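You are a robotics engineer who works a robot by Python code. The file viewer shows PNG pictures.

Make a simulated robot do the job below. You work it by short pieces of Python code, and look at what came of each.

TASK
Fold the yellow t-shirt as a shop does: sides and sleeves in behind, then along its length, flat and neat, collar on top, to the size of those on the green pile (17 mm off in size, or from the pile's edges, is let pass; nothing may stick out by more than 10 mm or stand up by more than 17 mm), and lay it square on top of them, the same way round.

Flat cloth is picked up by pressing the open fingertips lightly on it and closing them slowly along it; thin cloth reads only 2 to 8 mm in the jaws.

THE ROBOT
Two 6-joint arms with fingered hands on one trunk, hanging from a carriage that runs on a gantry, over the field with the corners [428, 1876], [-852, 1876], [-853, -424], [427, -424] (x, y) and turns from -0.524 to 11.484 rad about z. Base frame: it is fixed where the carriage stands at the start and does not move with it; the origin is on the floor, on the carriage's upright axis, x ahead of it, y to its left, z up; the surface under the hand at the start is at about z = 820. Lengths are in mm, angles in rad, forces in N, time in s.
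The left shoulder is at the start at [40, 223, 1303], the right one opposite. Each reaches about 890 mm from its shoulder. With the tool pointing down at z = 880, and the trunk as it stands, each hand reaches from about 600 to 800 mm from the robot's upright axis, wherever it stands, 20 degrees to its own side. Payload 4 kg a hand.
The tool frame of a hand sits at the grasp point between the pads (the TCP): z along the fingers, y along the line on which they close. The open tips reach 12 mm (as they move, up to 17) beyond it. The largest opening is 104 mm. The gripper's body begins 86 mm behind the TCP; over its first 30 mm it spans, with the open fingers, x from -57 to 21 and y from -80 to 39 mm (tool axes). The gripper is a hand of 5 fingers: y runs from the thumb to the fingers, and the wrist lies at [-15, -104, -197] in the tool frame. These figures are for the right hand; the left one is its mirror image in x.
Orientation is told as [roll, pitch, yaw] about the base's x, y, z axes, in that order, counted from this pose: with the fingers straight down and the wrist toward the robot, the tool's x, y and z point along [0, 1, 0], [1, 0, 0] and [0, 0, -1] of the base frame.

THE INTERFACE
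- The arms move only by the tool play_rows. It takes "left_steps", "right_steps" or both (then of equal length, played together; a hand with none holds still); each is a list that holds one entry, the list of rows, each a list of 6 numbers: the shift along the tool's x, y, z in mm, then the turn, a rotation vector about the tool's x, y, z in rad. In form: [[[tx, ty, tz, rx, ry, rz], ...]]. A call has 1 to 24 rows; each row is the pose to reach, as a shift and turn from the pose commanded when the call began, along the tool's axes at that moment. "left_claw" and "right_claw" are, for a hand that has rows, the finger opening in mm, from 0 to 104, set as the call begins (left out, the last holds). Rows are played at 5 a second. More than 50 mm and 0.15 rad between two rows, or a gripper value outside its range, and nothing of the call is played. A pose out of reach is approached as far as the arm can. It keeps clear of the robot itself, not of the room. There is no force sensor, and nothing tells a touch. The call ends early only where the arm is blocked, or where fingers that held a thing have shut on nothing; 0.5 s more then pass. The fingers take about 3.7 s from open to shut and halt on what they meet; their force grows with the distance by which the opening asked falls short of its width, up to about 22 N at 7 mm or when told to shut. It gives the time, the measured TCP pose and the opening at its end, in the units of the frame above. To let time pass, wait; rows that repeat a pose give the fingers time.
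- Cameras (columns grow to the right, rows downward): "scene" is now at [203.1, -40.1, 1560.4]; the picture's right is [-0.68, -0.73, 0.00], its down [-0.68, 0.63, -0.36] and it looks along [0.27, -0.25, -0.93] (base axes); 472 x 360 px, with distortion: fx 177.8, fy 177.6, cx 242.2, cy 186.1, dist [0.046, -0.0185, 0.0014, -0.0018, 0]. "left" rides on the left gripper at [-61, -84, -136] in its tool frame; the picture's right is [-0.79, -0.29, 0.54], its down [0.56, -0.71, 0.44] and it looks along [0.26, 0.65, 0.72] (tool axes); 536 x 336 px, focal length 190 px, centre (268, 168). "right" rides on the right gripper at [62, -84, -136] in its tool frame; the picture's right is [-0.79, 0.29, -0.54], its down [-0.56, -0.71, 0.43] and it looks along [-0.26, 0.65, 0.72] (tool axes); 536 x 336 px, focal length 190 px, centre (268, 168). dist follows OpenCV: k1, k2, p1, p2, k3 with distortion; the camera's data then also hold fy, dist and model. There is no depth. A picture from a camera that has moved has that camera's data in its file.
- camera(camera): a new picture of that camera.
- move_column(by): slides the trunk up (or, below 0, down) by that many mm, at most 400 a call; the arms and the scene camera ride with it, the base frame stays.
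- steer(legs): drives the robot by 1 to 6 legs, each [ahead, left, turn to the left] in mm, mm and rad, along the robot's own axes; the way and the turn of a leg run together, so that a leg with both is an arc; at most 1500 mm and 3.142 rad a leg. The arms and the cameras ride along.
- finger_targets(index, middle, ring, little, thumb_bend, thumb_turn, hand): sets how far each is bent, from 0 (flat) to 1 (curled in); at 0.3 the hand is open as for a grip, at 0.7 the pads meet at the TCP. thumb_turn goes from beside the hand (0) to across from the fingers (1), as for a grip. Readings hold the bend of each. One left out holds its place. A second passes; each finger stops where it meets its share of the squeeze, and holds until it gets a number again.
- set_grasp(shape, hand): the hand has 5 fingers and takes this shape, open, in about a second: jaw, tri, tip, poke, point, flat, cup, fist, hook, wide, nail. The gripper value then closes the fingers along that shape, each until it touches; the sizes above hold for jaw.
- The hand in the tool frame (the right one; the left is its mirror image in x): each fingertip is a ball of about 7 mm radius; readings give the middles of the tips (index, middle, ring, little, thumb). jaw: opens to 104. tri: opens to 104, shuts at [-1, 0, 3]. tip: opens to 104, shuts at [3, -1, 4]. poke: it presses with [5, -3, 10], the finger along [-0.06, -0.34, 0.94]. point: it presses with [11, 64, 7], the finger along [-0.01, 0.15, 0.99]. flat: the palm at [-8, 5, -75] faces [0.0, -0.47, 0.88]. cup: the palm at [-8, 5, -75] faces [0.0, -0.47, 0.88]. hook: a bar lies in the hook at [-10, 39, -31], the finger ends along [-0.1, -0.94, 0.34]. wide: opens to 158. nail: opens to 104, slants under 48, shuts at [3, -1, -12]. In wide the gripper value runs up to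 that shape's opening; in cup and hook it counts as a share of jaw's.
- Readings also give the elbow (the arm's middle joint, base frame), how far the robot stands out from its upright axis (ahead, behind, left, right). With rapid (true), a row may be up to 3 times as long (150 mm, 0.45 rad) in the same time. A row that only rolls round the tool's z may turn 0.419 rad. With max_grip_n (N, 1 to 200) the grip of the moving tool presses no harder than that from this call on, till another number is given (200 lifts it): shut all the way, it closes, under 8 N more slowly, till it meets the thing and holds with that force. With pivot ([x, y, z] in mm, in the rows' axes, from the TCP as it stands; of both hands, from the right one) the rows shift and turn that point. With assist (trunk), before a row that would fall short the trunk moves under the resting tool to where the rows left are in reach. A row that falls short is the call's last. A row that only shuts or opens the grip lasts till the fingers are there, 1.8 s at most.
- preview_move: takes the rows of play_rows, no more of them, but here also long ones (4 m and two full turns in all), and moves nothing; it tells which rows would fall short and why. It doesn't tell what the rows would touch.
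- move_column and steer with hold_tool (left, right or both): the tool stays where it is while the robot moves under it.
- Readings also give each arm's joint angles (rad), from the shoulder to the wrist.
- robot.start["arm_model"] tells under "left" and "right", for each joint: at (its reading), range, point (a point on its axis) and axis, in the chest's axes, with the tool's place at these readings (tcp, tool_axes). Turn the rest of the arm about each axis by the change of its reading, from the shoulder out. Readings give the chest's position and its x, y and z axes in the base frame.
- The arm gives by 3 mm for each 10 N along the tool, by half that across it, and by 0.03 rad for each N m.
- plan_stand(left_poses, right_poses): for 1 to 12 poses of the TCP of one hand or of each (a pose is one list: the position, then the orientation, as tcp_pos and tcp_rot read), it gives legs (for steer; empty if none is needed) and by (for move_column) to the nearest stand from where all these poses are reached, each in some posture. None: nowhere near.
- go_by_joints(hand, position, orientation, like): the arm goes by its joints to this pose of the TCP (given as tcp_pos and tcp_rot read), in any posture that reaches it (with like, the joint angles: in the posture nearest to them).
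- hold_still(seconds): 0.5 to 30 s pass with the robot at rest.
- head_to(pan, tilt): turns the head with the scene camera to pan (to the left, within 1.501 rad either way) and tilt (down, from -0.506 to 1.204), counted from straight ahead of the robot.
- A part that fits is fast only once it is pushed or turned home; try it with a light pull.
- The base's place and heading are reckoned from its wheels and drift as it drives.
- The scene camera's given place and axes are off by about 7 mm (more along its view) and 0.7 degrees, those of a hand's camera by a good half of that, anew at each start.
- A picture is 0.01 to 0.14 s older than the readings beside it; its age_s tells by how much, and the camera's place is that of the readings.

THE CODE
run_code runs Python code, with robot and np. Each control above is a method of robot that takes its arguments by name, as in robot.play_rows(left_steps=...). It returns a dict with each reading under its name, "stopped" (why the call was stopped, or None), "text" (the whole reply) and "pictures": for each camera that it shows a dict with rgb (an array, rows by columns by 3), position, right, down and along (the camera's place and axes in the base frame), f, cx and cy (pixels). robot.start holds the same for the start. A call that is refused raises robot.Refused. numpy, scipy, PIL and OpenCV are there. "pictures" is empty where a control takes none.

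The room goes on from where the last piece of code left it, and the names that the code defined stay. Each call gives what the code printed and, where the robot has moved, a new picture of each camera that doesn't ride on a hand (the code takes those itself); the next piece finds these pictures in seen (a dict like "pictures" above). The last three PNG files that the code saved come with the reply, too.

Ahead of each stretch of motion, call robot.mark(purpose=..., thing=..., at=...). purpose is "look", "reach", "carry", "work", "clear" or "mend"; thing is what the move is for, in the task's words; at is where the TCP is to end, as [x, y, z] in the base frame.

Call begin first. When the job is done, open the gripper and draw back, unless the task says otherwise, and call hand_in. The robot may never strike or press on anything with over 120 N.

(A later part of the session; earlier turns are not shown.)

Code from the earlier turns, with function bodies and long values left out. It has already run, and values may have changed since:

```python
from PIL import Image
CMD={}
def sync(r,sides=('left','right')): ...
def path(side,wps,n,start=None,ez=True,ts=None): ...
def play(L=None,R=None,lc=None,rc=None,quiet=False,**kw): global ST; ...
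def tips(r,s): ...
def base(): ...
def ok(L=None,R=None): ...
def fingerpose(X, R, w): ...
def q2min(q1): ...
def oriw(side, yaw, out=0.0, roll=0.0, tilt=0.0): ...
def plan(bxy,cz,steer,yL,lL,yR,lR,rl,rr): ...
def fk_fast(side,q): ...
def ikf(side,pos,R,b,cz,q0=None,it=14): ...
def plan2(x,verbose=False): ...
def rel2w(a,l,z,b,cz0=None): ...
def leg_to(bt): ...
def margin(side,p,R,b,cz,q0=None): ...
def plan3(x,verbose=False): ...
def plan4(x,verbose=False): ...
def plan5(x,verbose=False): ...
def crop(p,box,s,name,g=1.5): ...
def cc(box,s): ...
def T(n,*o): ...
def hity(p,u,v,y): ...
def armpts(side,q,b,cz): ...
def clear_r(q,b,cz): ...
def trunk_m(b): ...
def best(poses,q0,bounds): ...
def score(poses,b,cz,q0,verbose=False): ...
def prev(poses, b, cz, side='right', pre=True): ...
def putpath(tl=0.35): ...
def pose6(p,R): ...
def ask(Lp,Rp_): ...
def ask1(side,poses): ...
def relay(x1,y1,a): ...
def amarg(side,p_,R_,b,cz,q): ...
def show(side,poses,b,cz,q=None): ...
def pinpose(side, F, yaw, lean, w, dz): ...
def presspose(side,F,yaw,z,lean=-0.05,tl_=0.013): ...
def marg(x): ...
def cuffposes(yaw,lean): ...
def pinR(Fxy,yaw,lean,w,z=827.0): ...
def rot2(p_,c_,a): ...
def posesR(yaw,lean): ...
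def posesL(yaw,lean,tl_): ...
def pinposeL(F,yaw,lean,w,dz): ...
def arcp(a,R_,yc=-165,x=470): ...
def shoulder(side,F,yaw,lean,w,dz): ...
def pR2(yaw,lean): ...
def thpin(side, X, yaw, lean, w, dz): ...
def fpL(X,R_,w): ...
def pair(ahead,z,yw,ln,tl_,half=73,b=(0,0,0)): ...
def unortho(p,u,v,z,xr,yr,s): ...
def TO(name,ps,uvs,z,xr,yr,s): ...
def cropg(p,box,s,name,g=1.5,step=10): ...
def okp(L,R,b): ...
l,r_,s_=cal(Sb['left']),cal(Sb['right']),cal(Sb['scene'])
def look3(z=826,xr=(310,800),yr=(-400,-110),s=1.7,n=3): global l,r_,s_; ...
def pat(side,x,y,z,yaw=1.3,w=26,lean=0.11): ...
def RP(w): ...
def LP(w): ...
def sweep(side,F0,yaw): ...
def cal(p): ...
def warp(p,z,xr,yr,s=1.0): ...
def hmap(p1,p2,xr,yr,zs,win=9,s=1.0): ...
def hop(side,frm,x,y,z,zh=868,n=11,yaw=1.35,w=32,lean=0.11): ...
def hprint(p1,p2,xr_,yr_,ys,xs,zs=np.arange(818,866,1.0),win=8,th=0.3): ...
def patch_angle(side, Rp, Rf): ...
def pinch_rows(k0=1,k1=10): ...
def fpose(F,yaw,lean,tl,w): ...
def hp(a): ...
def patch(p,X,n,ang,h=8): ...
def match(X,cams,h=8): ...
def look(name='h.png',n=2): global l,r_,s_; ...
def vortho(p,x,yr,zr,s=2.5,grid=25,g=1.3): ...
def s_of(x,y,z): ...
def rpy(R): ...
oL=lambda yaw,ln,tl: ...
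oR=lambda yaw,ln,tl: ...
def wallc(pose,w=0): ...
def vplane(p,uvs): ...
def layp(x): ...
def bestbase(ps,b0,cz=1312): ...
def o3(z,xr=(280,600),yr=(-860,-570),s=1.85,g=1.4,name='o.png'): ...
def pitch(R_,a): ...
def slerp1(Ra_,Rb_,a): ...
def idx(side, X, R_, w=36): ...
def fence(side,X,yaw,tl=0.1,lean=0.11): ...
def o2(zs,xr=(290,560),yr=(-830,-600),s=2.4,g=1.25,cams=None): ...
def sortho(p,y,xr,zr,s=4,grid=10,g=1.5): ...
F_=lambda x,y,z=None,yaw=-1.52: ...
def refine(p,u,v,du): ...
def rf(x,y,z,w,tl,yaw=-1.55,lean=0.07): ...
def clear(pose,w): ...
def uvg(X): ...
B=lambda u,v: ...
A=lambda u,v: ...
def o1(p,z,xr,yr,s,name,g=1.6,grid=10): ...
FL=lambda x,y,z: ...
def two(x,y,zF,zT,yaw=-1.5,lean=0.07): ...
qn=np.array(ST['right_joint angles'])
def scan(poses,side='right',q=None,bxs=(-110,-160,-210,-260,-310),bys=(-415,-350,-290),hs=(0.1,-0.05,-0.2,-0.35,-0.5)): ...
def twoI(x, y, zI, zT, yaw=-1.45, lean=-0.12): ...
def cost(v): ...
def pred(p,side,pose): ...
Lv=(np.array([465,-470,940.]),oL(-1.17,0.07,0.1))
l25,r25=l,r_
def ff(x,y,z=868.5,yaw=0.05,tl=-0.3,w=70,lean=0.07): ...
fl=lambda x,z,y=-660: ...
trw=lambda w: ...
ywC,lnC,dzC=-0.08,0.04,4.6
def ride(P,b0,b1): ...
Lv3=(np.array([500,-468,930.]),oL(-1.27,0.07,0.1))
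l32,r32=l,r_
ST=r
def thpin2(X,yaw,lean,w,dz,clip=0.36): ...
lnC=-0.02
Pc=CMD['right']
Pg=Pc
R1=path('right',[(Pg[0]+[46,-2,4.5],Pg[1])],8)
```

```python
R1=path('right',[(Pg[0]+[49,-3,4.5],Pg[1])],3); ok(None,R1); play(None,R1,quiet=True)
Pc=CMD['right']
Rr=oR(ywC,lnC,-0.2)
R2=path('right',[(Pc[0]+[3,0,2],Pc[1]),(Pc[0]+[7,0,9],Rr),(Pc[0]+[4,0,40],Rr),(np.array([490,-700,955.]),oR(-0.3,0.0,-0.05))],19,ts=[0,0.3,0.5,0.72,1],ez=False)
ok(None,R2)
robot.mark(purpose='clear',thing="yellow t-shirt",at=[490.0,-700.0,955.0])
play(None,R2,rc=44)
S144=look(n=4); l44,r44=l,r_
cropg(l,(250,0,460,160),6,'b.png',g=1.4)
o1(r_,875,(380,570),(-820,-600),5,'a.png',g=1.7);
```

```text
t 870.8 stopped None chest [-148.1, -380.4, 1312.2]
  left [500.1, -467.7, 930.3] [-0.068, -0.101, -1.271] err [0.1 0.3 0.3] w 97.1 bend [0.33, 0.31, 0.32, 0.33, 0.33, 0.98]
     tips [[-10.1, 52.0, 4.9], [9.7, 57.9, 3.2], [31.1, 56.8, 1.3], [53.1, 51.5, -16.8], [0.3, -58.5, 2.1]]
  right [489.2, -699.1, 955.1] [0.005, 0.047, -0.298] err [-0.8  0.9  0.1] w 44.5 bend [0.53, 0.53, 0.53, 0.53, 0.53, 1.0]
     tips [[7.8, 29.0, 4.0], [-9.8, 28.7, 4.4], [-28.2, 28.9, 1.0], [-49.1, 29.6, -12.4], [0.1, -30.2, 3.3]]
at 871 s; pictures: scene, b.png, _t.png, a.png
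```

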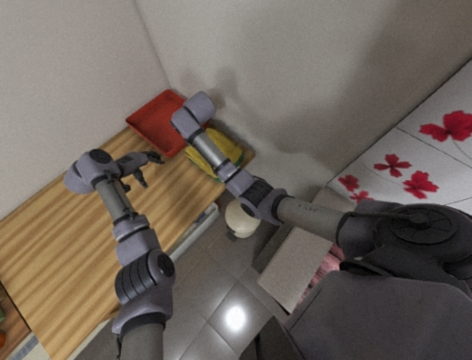

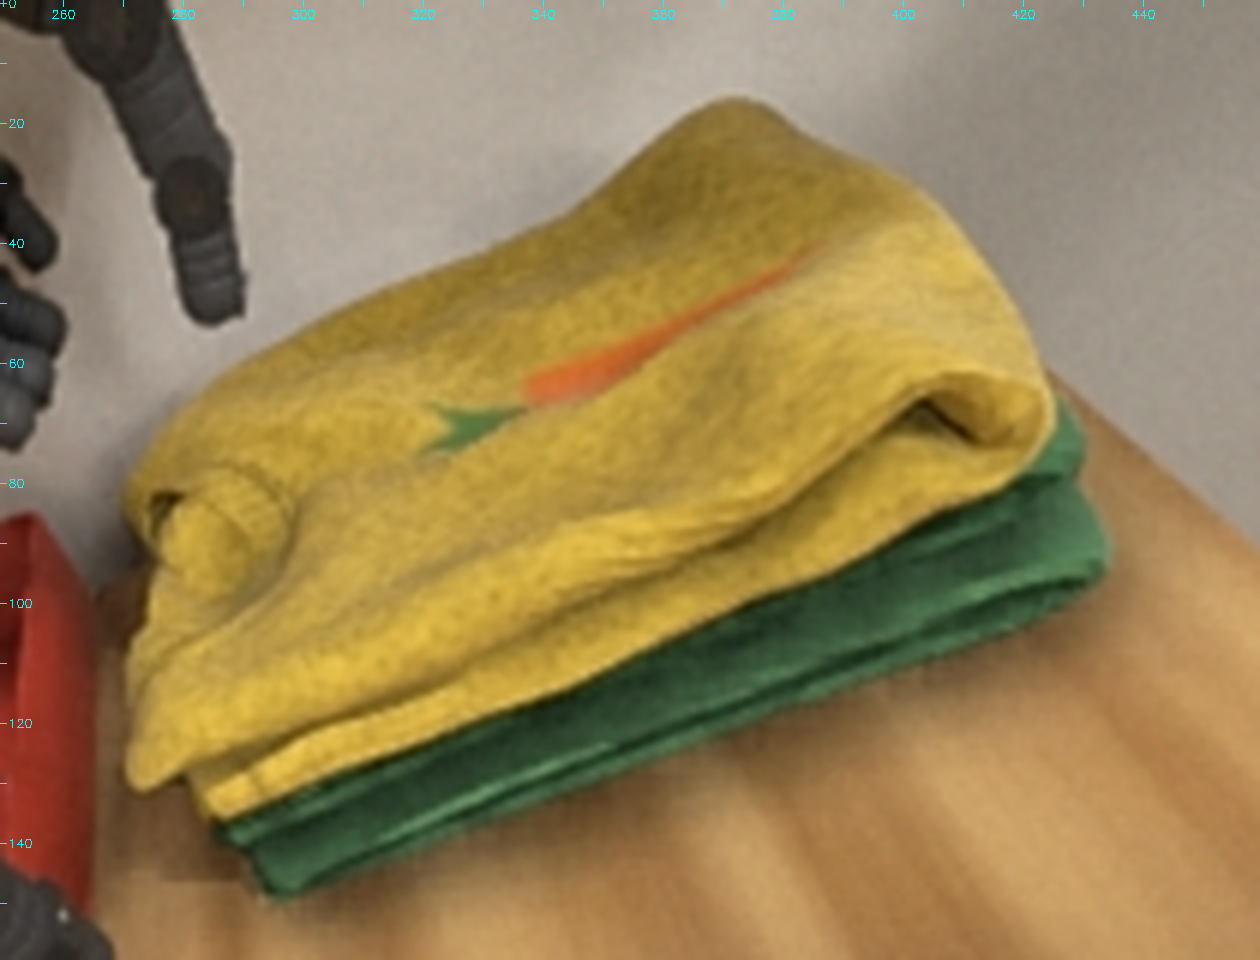

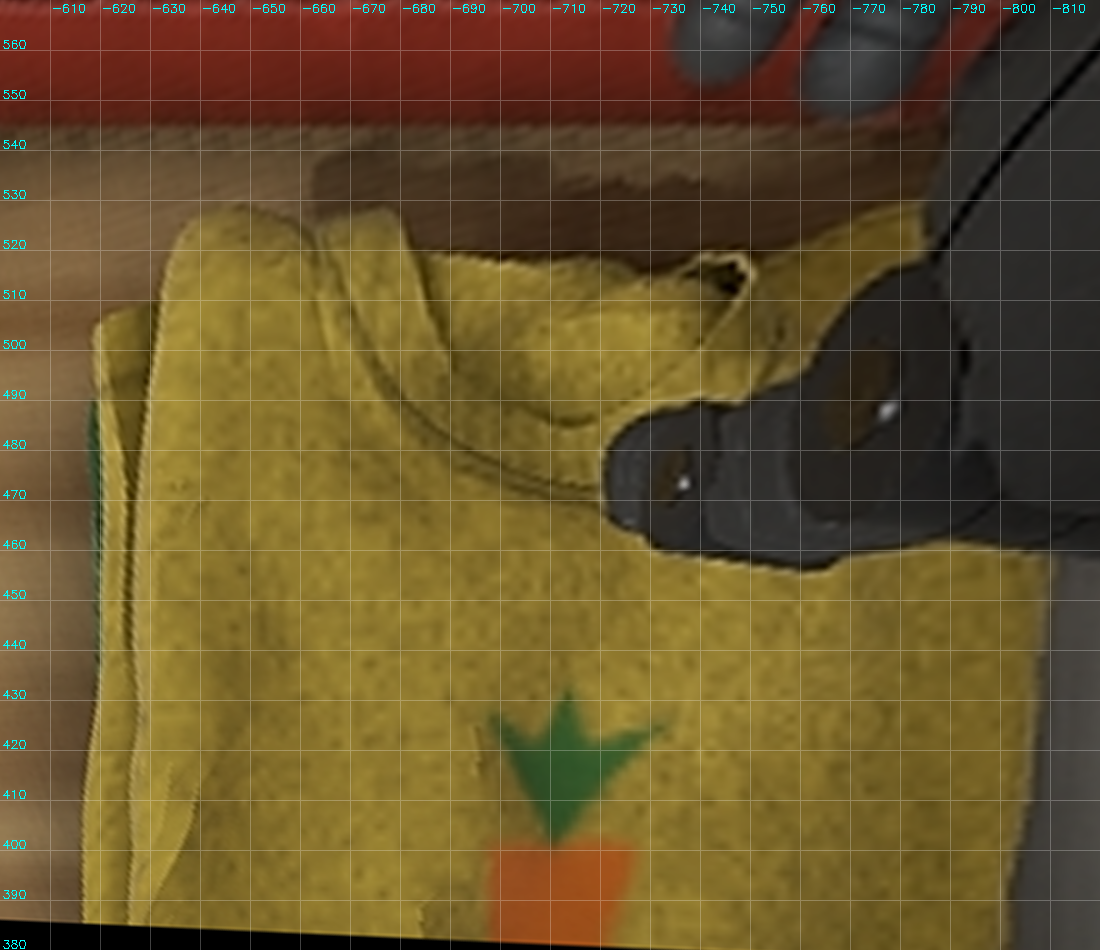

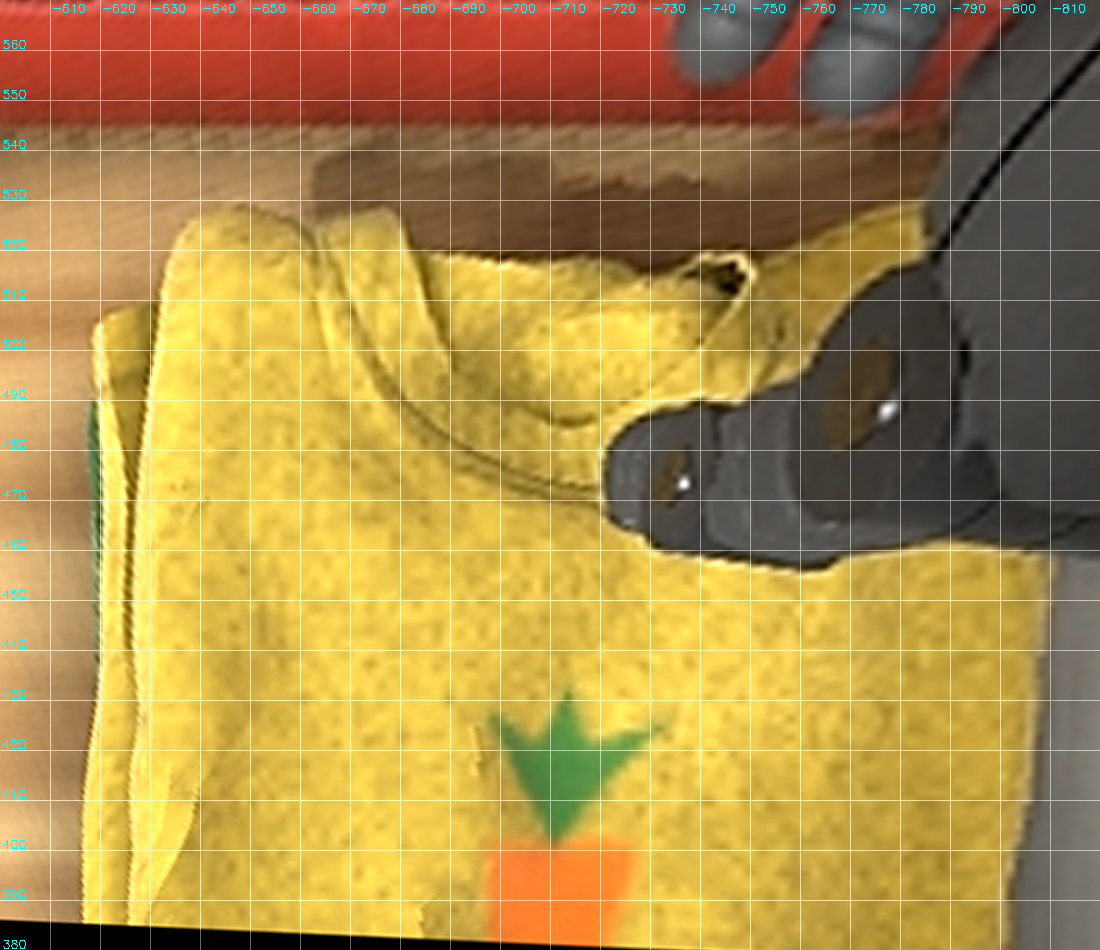

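```python
qR=np.array(ST['right_joint angles']); qL=np.array(ST['left_joint angles']); b0=base()
V1=(np.array([480,-725,950.]),oR(-1.45,0.05,-0.05))
DD=[two(400,-715,878,877.5,-1.45,0.07),two(360,-713,878,877.5,-1.45,0.07)]
show('right',[V1]+DD,b0,1312,qn)
for bt in [b0,(-165,-350,-0.15),(-170,-330,-0.18),(-180,-360,-0.1),(-175,-380,-0.08),(-160,-320,-0.2)]:
    print(bt,[round(amarg('right',*P,bt,1312,qn)[0]) for P in [V1]+DD],[round(amarg('left',*P,bt,1312,qL)[0]) for P in (Lv,Lv3)])
```

```text
r [ 480. -725.  950.] [ 0.82 -0.18  0.    0.88 -0.7  -1.57  1.41] m 64 lim 1 elb [ 139. -582. 1104.] wr [ 444. -634. 1151.]
r [ 400. -715.  881.] [ 0.48 -0.23  0.    1.2  -0.86 -1.51  1.41] m 5 lim 0 elb [  55. -553. 1029.] wr [ 358. -609. 1074.]
r [ 360. -713.  881.] [ 0.36 -0.25  0.    1.38 -0.89 -1.53  1.35] m -23 lim 0 elb [  20. -541. 1011.] wr [ 318. -607. 1074.]
(-147.1, -381.6, -0.125) [64, 5, -23] [-13, 30]
(-165, -350, -0.15) [33, 32, 9] [-5, 29]
(-170, -330, -0.18) [9, 41, 16] [-1, 23]
(-180, -360, -0.1) [29, 33, 9] [-3, -28]
(-175, -380, -0.08) [44, 27, 5] [-1, -34]
(-160, -320, -0.2) [17, 38, 13] [-9, 28]
at 871 s; pictures: none, as the robot has not moved
```

```python
V1=(np.array([488,-728,945.]),oR(-1.47,0.05,-0.05))
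R1=path('right',[V1],14); ok(None,R1)
robot.mark(purpose='reach',thing="yellow t-shirt's top half",at=[400.0,-715.0,881.0])
play(None,R1,rc=100)
S145=look(n=4); l45,r45=l,r_
cropg(r_,(130,150,370,336),6,'b.png',g=1.6)
o1(r_,875,(290,570),(-830,-600),4,'a.png',g=1.6);
hprint(r44,r_,(400,545),(-815,-625),range(-640,-810,-15),range(530,400,-10),zs=np.arange(856,905,1.0),win=6,th=0.35)
```

```text
t 873.8 stopped None chest [-148.0, -380.3, 1312.2]
  left [500.1, -467.6, 930.3] [-0.068, -0.101, -1.271] err [0.1 0.4 0.3] w 97.1 bend [0.33, 0.31, 0.32, 0.33, 0.33, 0.98]
     tips [[-10.1, 52.0, 4.9], [9.7, 57.9, 3.2], [31.1, 56.8, 1.3], [53.1, 51.5, -16.8], [0.3, -58.5, 2.1]]
  right [487.5, -727.2, 945.3] [0.051, 0.045, -1.47] err [-0.5  0.8  0.3] w 96.3 bend [0.32, 0.32, 0.31, 0.34, 0.33, 0.98]
     tips [[11.0, 55.9, 3.3], [-9.5, 56.8, 4.3], [-31.1, 56.9, 1.9], [-54.6, 51.2, -15.4], [0.1, -58.5, 2.3]]
x\y   -640  -655  -670  -685  -700  -715  -730  -745  -760  -775  -790  -805
 530   871   865   874   886   883     .     .     .   874     .     .     .
 520   874     .   888   888   885   882     .     .   875     .     .     .
 510   885   890   891   889   886   882     .     .     .     .     .     .
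 500   889   889   891   890   886   883   898     .     .     .     .     .
 490   888   887   886   885   876     .     .     .     .     .     .     .
 480   886   887   885   882   878   904     .     .     .     .     .     .
 470   886   888     .   884   881     .     .     .     .     .     .     .
 460   871     .     .     .   881     .     .     .     .     .     .     .
 450   859     .     .     .     .     .   890     .     .     .     .     .
 440   856     .     .     .     .     .     .     .     .     .     .     .
 430     .     .     .     .     .     .     .     .     .     .     .     .
 420     .     .     .     .   885     .     .     .     .     .     .     .
 410     .     .     .   887   885     .     .     .     .     .     .     .
at 874 s; pictures: scene, b.png, _t.png, a.png
```

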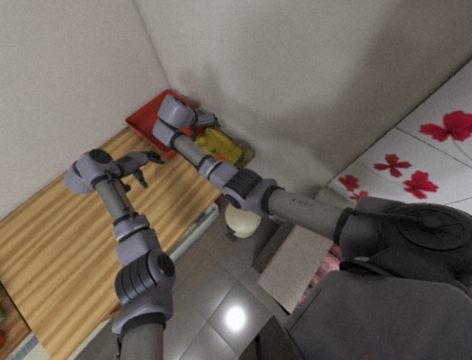

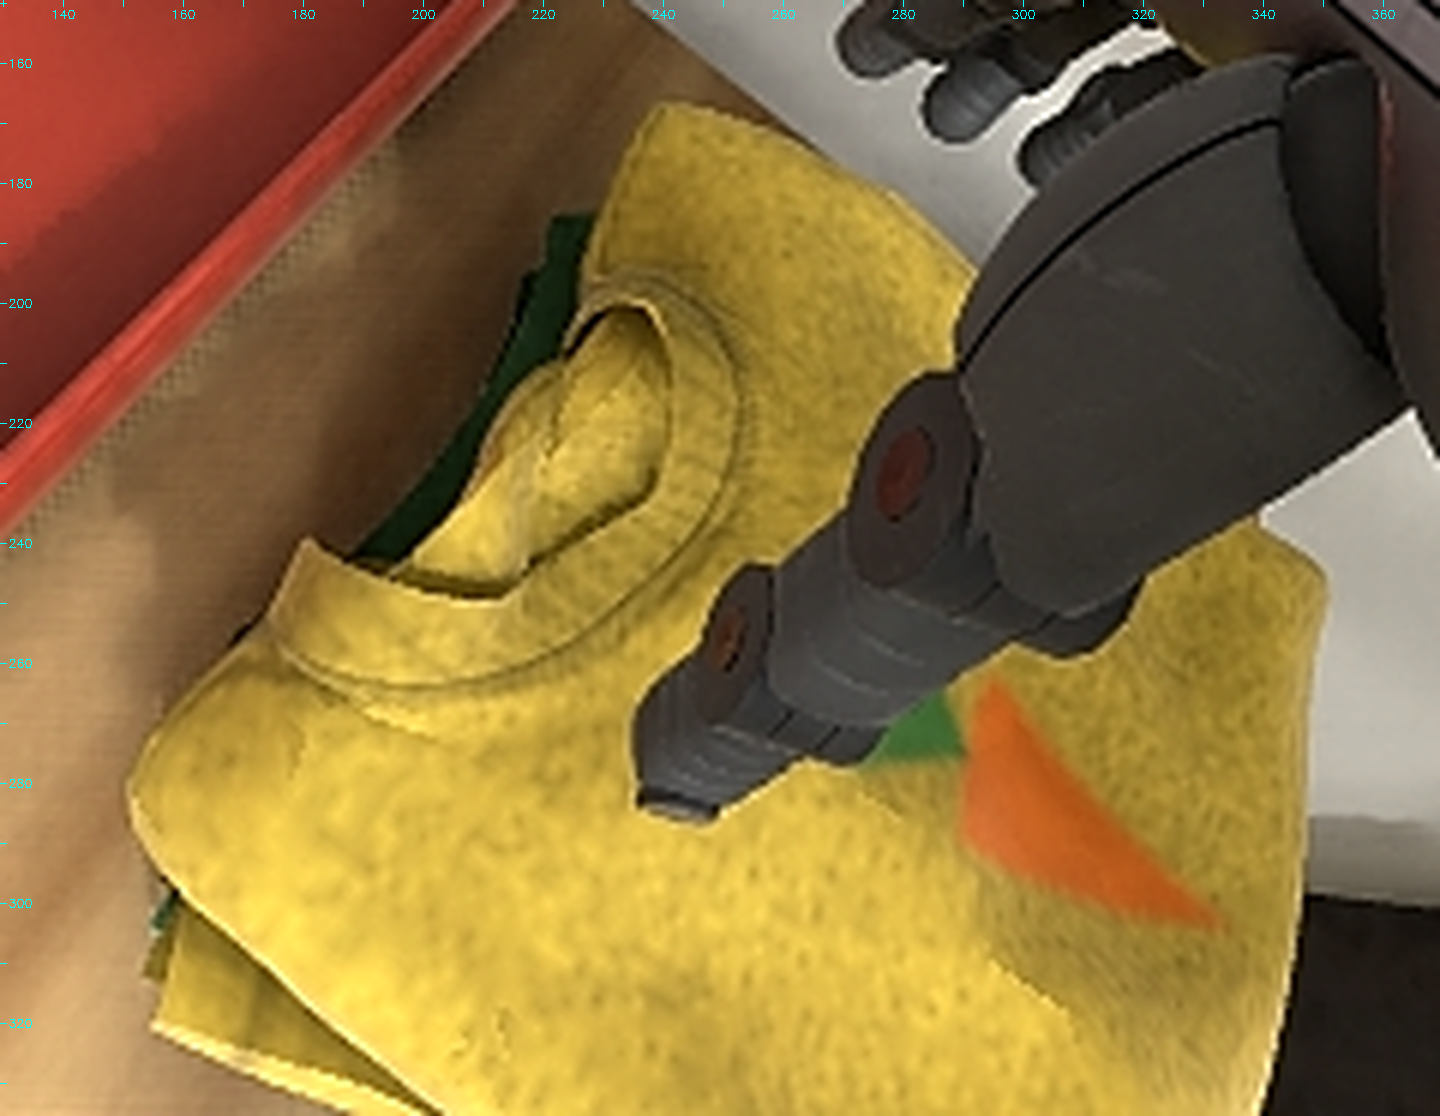

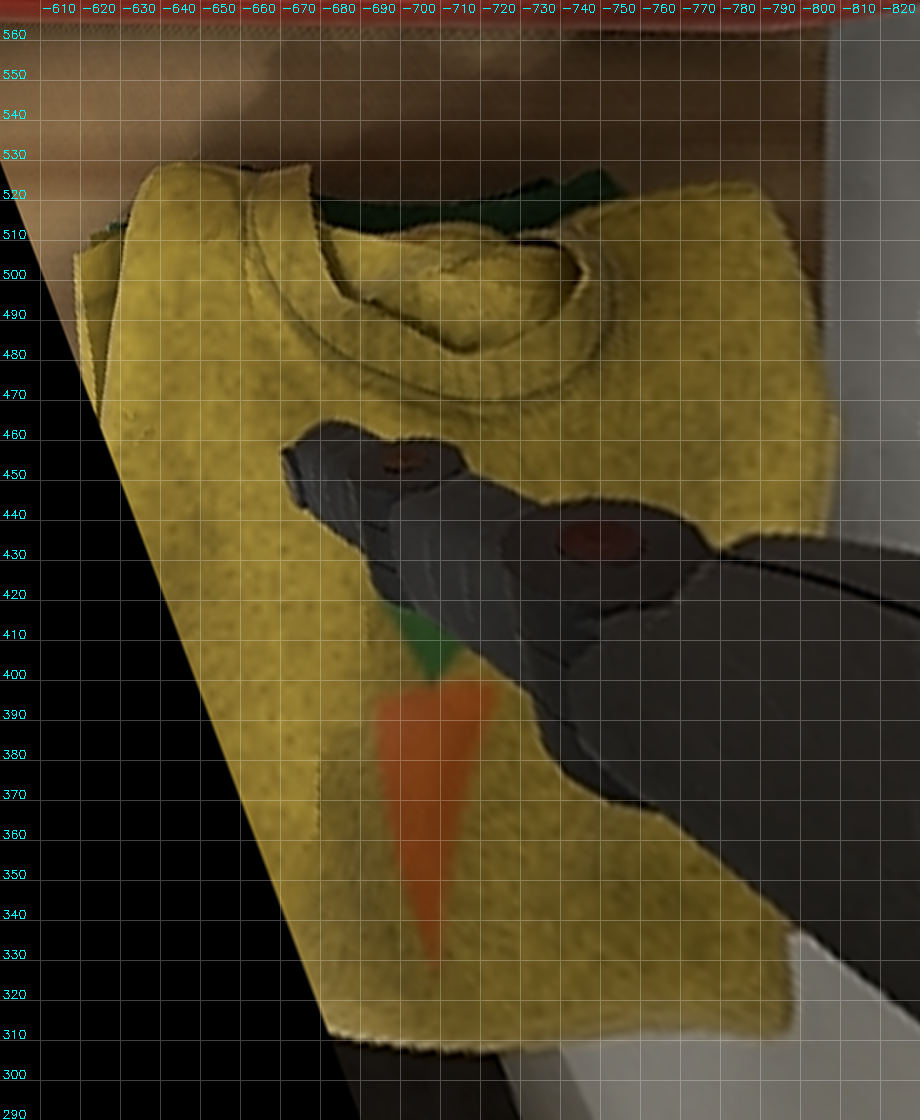

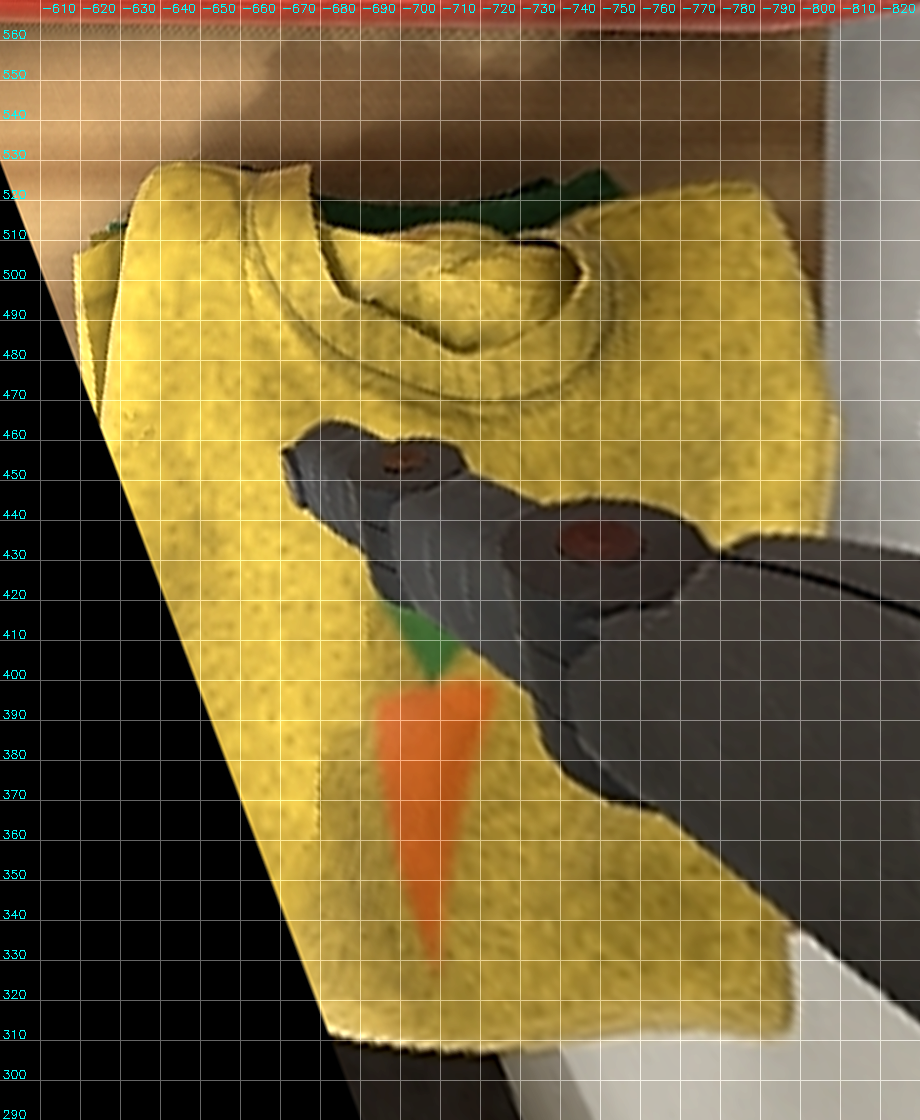

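```python
bt=(-178,-325,-0.17)
print([round(amarg('right',*P,bt,1312,qn)[0]) for P in DD])
r=robot.steer(legs=[leg_to(bt)]); ST=r; sync(r); print(base(),np.round(CMD['left'][0]),np.round(CMD['right'][0]))
D0=two(404,-715,908,908,-1.47,0.07); D1=two(402,-715,878,877.5,-1.47,0.07); D2=two(378,-714,877.5,877,-1.47,0.07)
Lv5=(np.array([482,-462,935.]),oL(-1.25,0.07,0.1))
R1=path('right',[D0,D1],13,ts=[0,0.62,1]); L1=path('left',[Lv5],13); R2=path('right',[D2],10,start=D1)
ok(L1+[Lv5]*10,R1+R2)
play(L1,R1); print(np.round(tips(ST,'right'),1))
S146=look(n=2); l46,r46=l,r_
robot.mark(purpose='work',thing="yellow t-shirt's top half",at=[float(v) for v in np.round(D2[0])])
play(None,R2); print(np.round(tips(ST,'right'),1))
S147=look(n=2)
Image.fromarray(np.vstack([sortho(p,-624,(270,550),(810,915),s=4) for p in (l46,l)])).save('c.png')
Image.fromarray(np.hstack([o1(p,875,(280,560),(-830,-600),3,None) for p in (r46,r_)])).save('a.png')
cropg(l,(245,0,460,165),6,'b.png',g=1.4)
```

```text
[46, 18]
(-177.8, -325.5, -0.174) [ 464. -440.  930.] [ 440. -699.  945.]
t 877.9 stopped None chest [-179.0, -323.3, 1312.3]
  left [481.7, -462.1, 935.4] [-0.072, -0.099, -1.25] err [-0.3 -0.1  0.4] w 97.1 bend [0.33, 0.31, 0.32, 0.33, 0.33, 0.98]
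     tips [[-10.1, 52.0, 4.9], [9.7, 57.9, 3.2], [31.1, 56.8, 1.3], [53.1, 51.5, -16.8], [0.3, -58.5, 2.1]]
  right [402.4, -714.8, 882.5] [0.072, -0.028, -1.471] err [0.4 0.2 1. ] w 96.3 bend [0.32, 0.32, 0.31, 0.34, 0.33, 0.98]
     tips [[11.0, 55.9, 3.3], [-9.5, 56.8, 4.3], [-31.1, 56.9, 1.9], [-54.6, 51.2, -15.4], [0.1, -58.5, 2.3]]
[[ 419.1 -769.4  881.6]
 [ 399.  -772.3  879.1]
 [ 377.3 -774.6  880. ]
 [ 352.2 -770.9  895.4]
 [ 396.8 -656.7  878.6]]
t 880.4 stopped None chest [-178.8, -323.3, 1312.2]
  left [482.1, -462.0, 935.5] [-0.07, -0.099, -1.251] err [0.1 0.  0.5] w 97.1 bend [0.33, 0.31, 0.32, 0.33, 0.33, 0.98]
     tips [[-10.1, 52.0, 4.9], [9.7, 57.9, 3.2], [31.1, 56.8, 1.3], [53.1, 51.5, -16.8], [0.3, -58.5, 2.1]]
  right [378.8, -714.0, 882.4] [0.073, -0.028, -1.47] err [0.8 0.  1.4] w 91.3 bend [0.38, 0.32, 0.32, 0.33, 0.37, 0.98]
     tips [[10.0, 46.9, 6.6], [-9.5, 56.8, 4.3], [-30.6, 56.7, -0.1], [-53.4, 52.2, -17.5], [1.4, -53.7, 0.9]]
[[ 393.9 -759.8  877.9]
 [ 375.4 -771.6  879. ]
 [ 354.1 -773.5  881.9]
 [ 329.8 -771.   897.4]
 [ 374.9 -660.5  880.1]]
at 881 s; pictures: scene, _t.png, a.png, b.png
```

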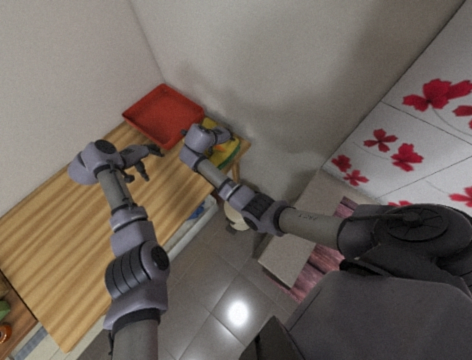

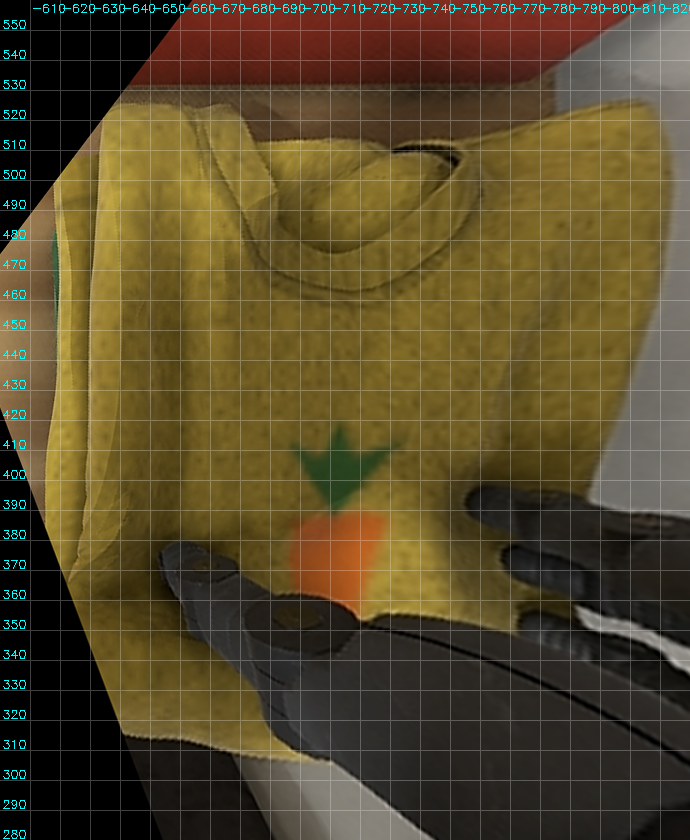

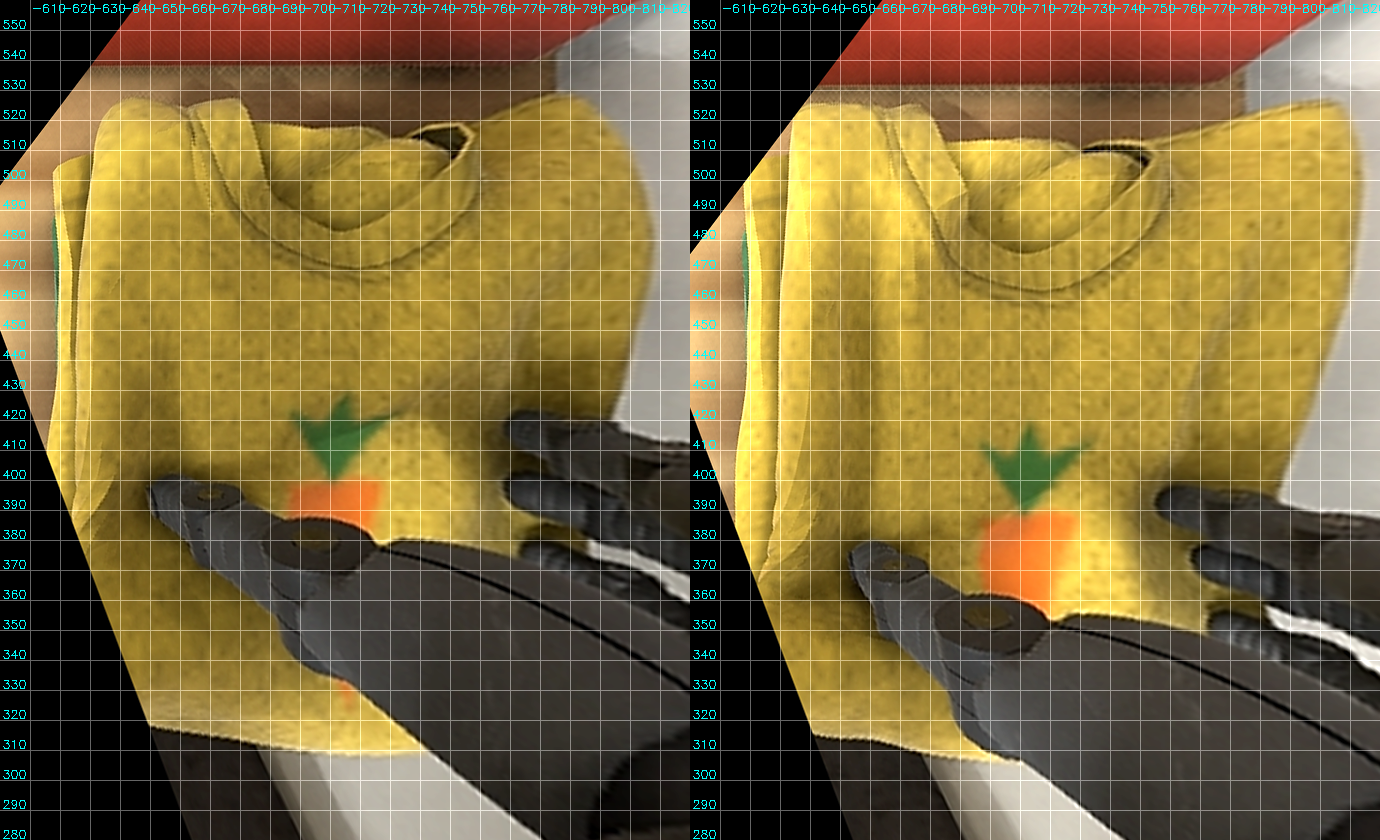

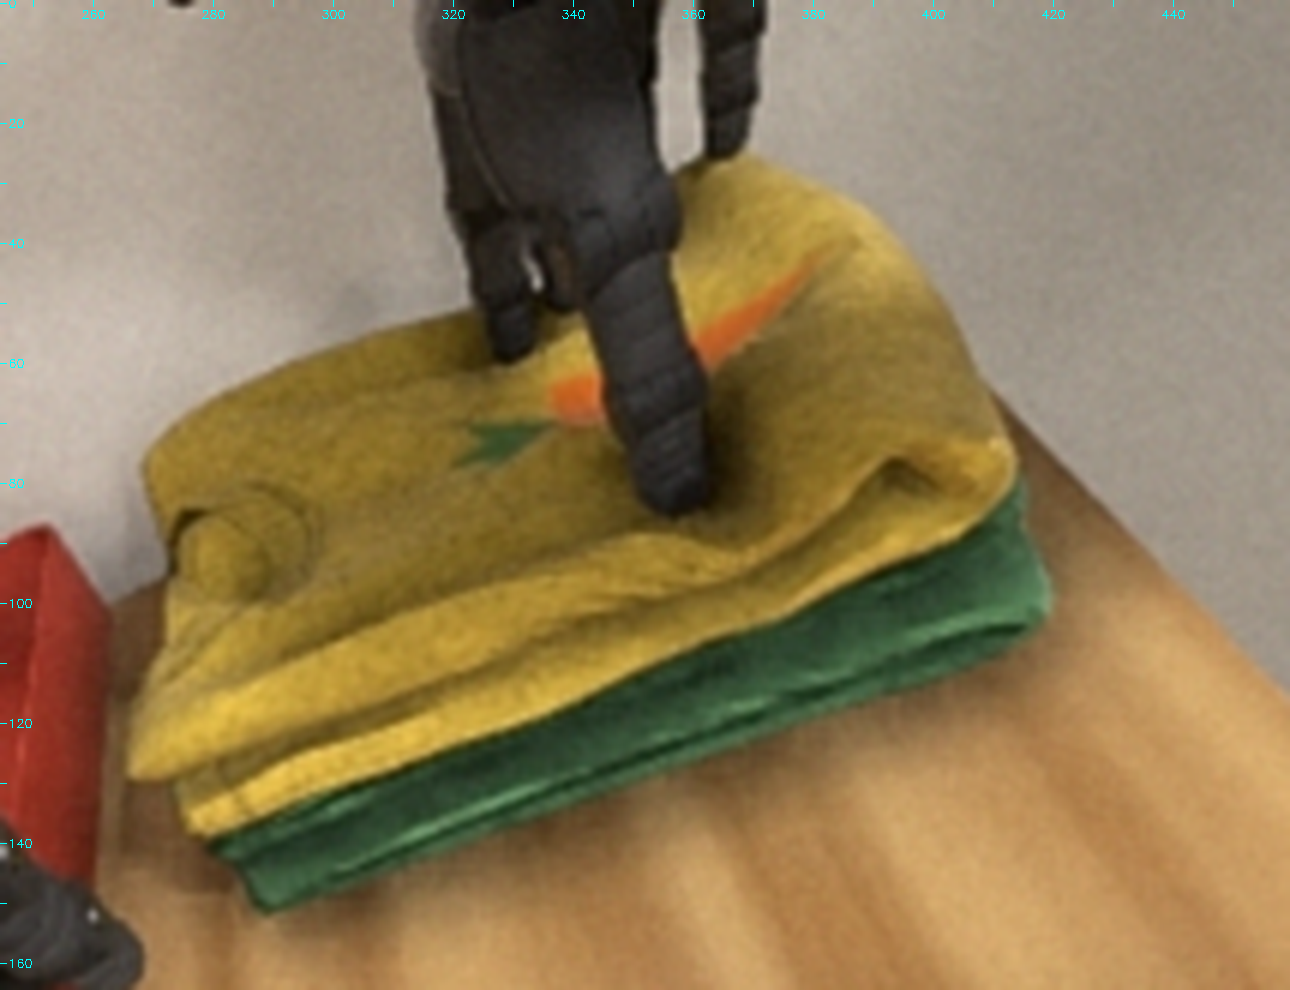

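```python
D3=two(358,-717,878,877.5,-1.47,0.07)
R2=path('right',[D3],9); ok(None,R2); play(None,R2); print(np.round(tips(ST,'right'),1))
S148=look(n=2)
Image.fromarray(np.vstack([sortho(p,-624,(270,550),(810,915),s=4) for p in (l46,l)])).save('c.png')
Image.fromarray(np.hstack([o1(p,875,(280,560),(-830,-600),3,None) for p in (r46,r_)])).save('a.png')
cropg(l,(245,0,460,165),6,'b.png',g=1.4)
```

```text
t 885.2 stopped None chest [-178.9, -323.2, 1312.2]
  left [482.0, -462.0, 935.5] [-0.07, -0.099, -1.251] err [0.  0.  0.5] w 97.1 bend [0.33, 0.31, 0.32, 0.33, 0.33, 0.98]
     tips [[-10.1, 52.0, 4.9], [9.7, 57.9, 3.2], [31.1, 56.8, 1.3], [53.1, 51.5, -16.8], [0.3, -58.5, 2.1]]
  right [359.1, -716.7, 882.1] [0.073, -0.026, -1.471] err [1.1 0.3 0.6] w 90.5 bend [0.37, 0.31, 0.31, 0.33, 0.38, 0.98]
     tips [[9.9, 49.1, 4.9], [-9.7, 57.6, 4.6], [-30.3, 58.7, 1.0], [-53.4, 52.2, -17.5], [-0.8, -53.7, 1.7]]
[[ 374.2 -764.6  879.2]
 [ 355.6 -775.1  878.3]
 [ 335.  -778.2  880.4]
 [ 310.  -773.7  897. ]
 [ 353.1 -663.4  879. ]]
at 886 s; pictures: scene, _t.png, a.png, b.png
```

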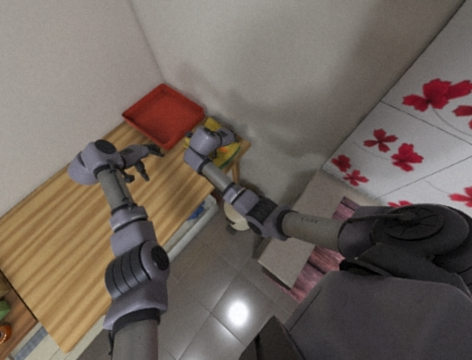

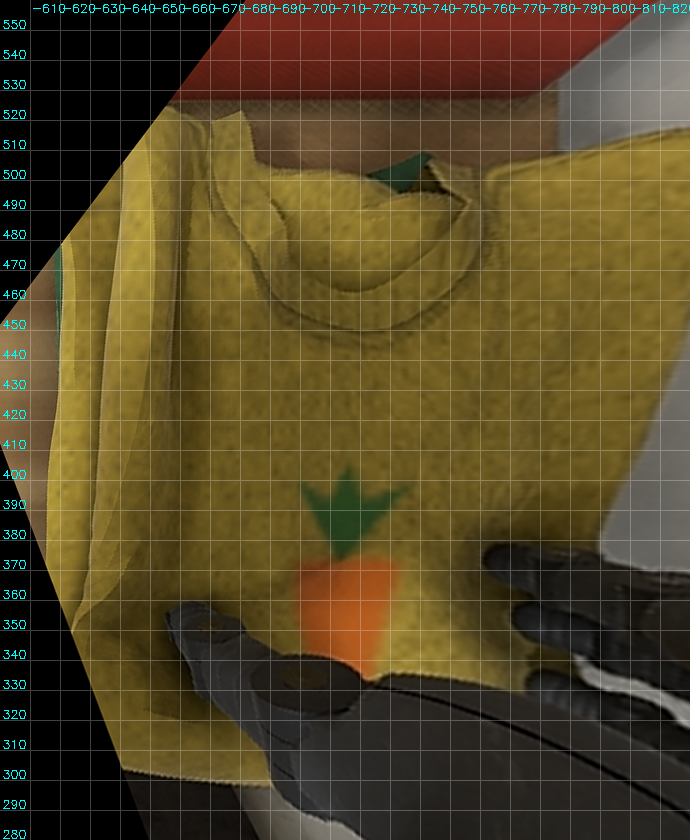

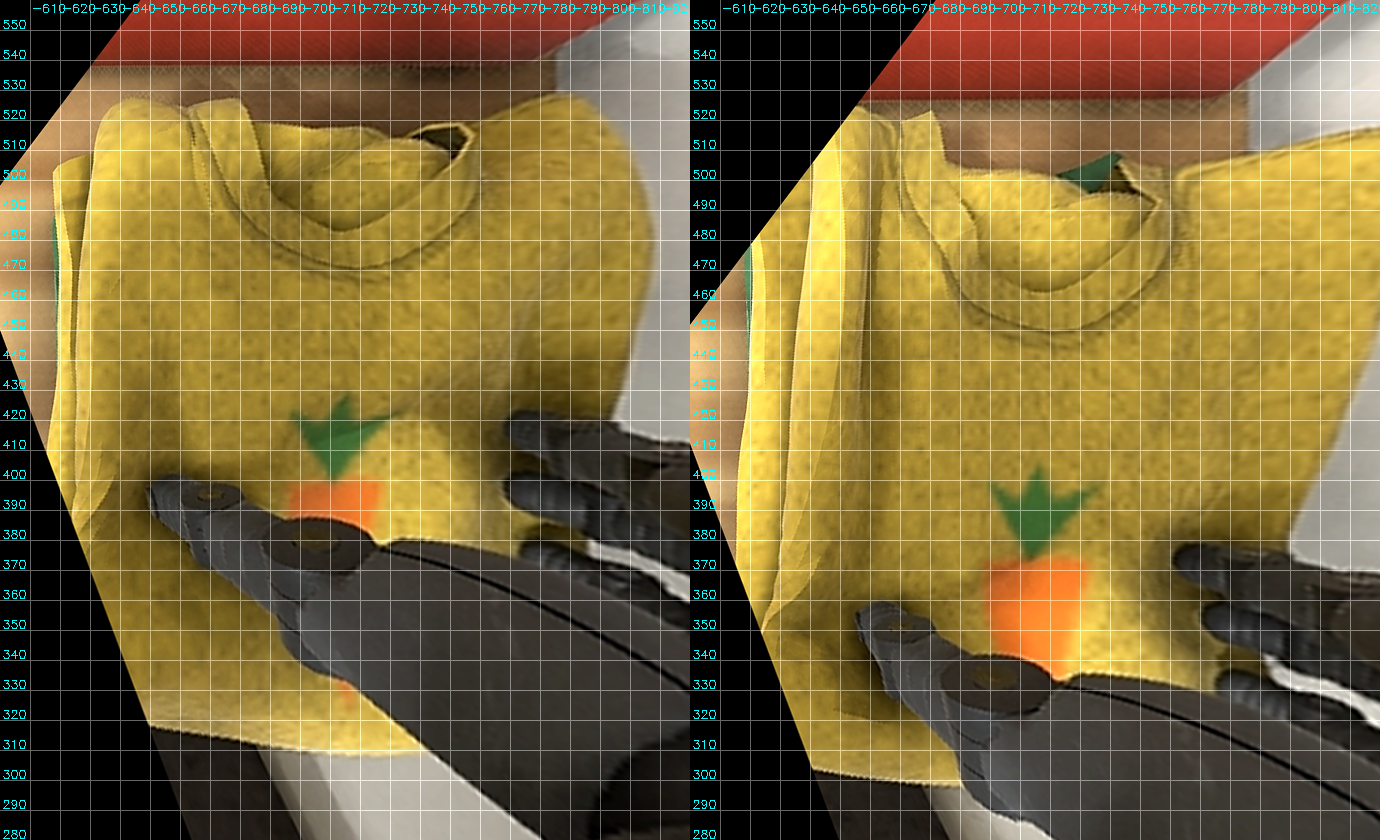

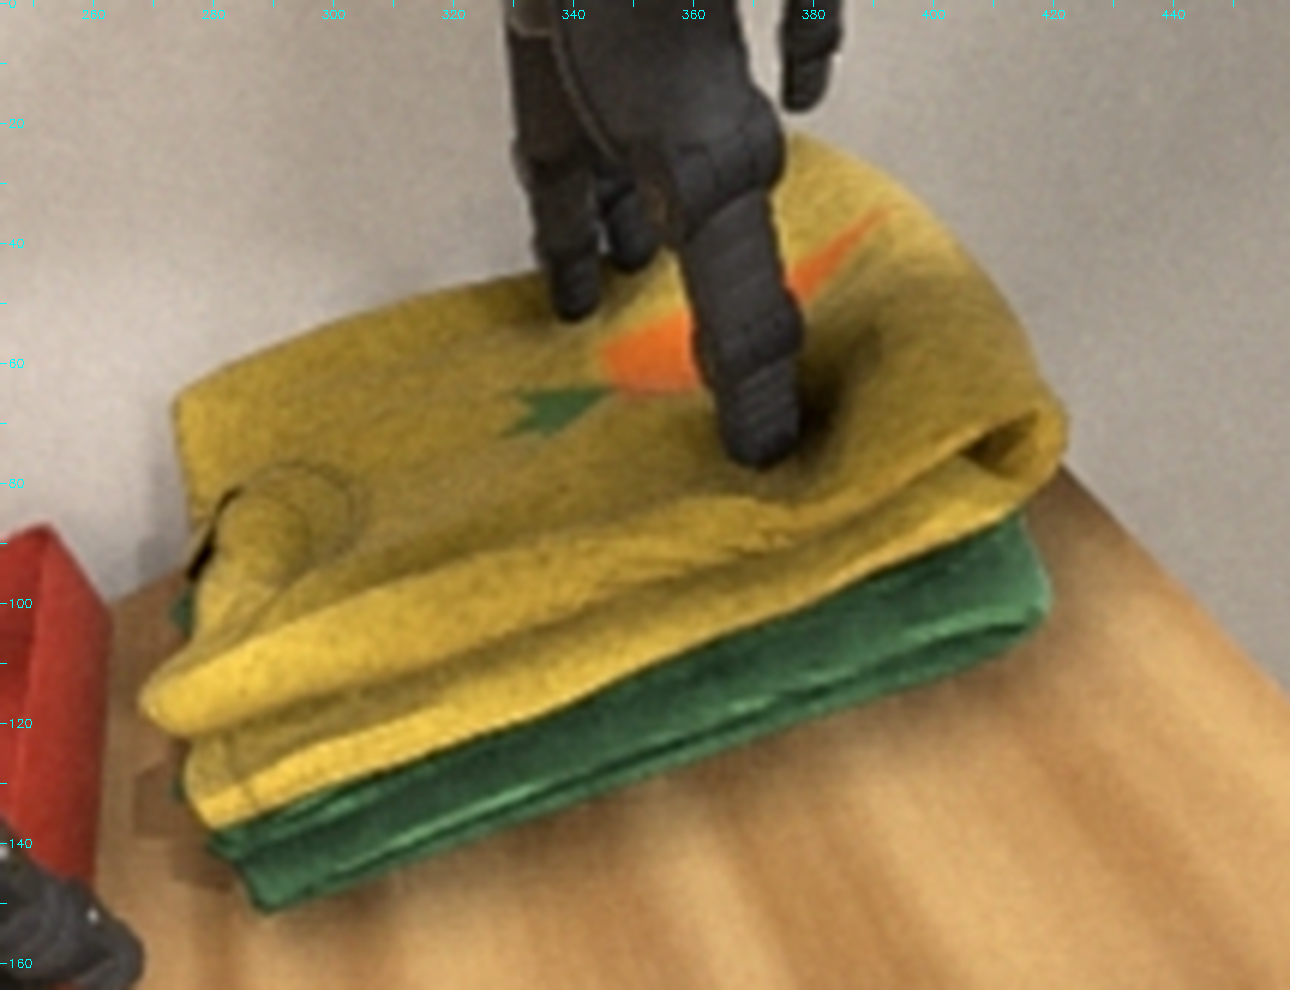

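```python
R2=path('right',[two(358,-717,887,887,-1.47,0.07),two(375,-720,925,925,-1.47,0.06),(np.array([440,-722,950.]),oR(-1.47,0.05,-0.05))],17,ts=[0,0.33,0.62,1])
ok(None,R2)
robot.mark(purpose='clear',thing="yellow t-shirt",at=[440.0,-722.0,950.0])
play(None,R2)
S149=look(n=4); l49,r49=l,r_
cropg(l,(245,0,460,165),6,'b.png',g=1.4)
o1(r_,878,(290,570),(-830,-600),4,'a.png',g=1.5);
hprint(l,r_,(290,545),(-815,-625),range(-640,-810,-15),range(530,295,-15),zs=np.arange(856,910,1.0),win=7,th=0.35)
```

```text
t 893.3 stopped None chest [-179.2, -323.2, 1312.2]
  left [481.5, -462.0, 935.2] [-0.07, -0.099, -1.251] err [-0.5  0.   0.2] w 97.1 bend [0.33, 0.31, 0.32, 0.33, 0.33, 0.98]
     tips [[-10.1, 52.0, 4.9], [9.7, 57.9, 3.2], [31.1, 56.8, 1.3], [53.1, 51.5, -16.8], [0.3, -58.5, 2.1]]
  right [439.7, -721.9, 950.3] [0.045, 0.049, -1.473] err [-0.3  0.1  0.3] w 96.7 bend [0.32, 0.32, 0.32, 0.33, 0.19, 0.98]
     tips [[11.0, 56.2, 4.2], [-10.5, 56.7, 2.6], [-30.8, 57.0, 0.0], [-53.4, 52.2, -17.5], [0.3, -57.9, 2.8]]
x\y   -640  -655  -670  -685  -700  -715  -730  -745  -760  -775  -790  -805
 530   858   856     .     .     .     .     .   899     .   857     .     .
 515     .   856     .     .   876   878     .     .   896   857   895     .
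 500   876     .   881     .   875   879     .     .   888   895   894   897
 485   876   856     .   873     .   879     .     .     .   890   894     .
 470   875   884   883   873     .     .     .     .     .     .     .   860
 455   874   884     .   881   880   862     .   874     .     .     .   879
 440   873   883   863     .     .     .     .     .     .     .     .     .
 425   872     .     .     .     .     .     .     .     .     .     .   864
 410     .     .     .     .     .   877     .     .     .     .     .   880
 395   856     .     .     .     .     .     .     .     .     .     .     .
 380     .     .     .   888     .     .     .     .   901     .     .     .
 365   888     .     .     .     .     .     .     .     .     .     .   869
 350   863     .     .   884     .   856   894   894     .     .   881     .
 335     .     .     .     .     .     .     .   876     .     .   881     .
 320     .   857   857     .     .     .     .     .     .     .     .     .
 305   857   857   887     .     .     .     .     .     .     .     .     .
at 893 s; pictures: scene, b.png, _t.png, a.png
```

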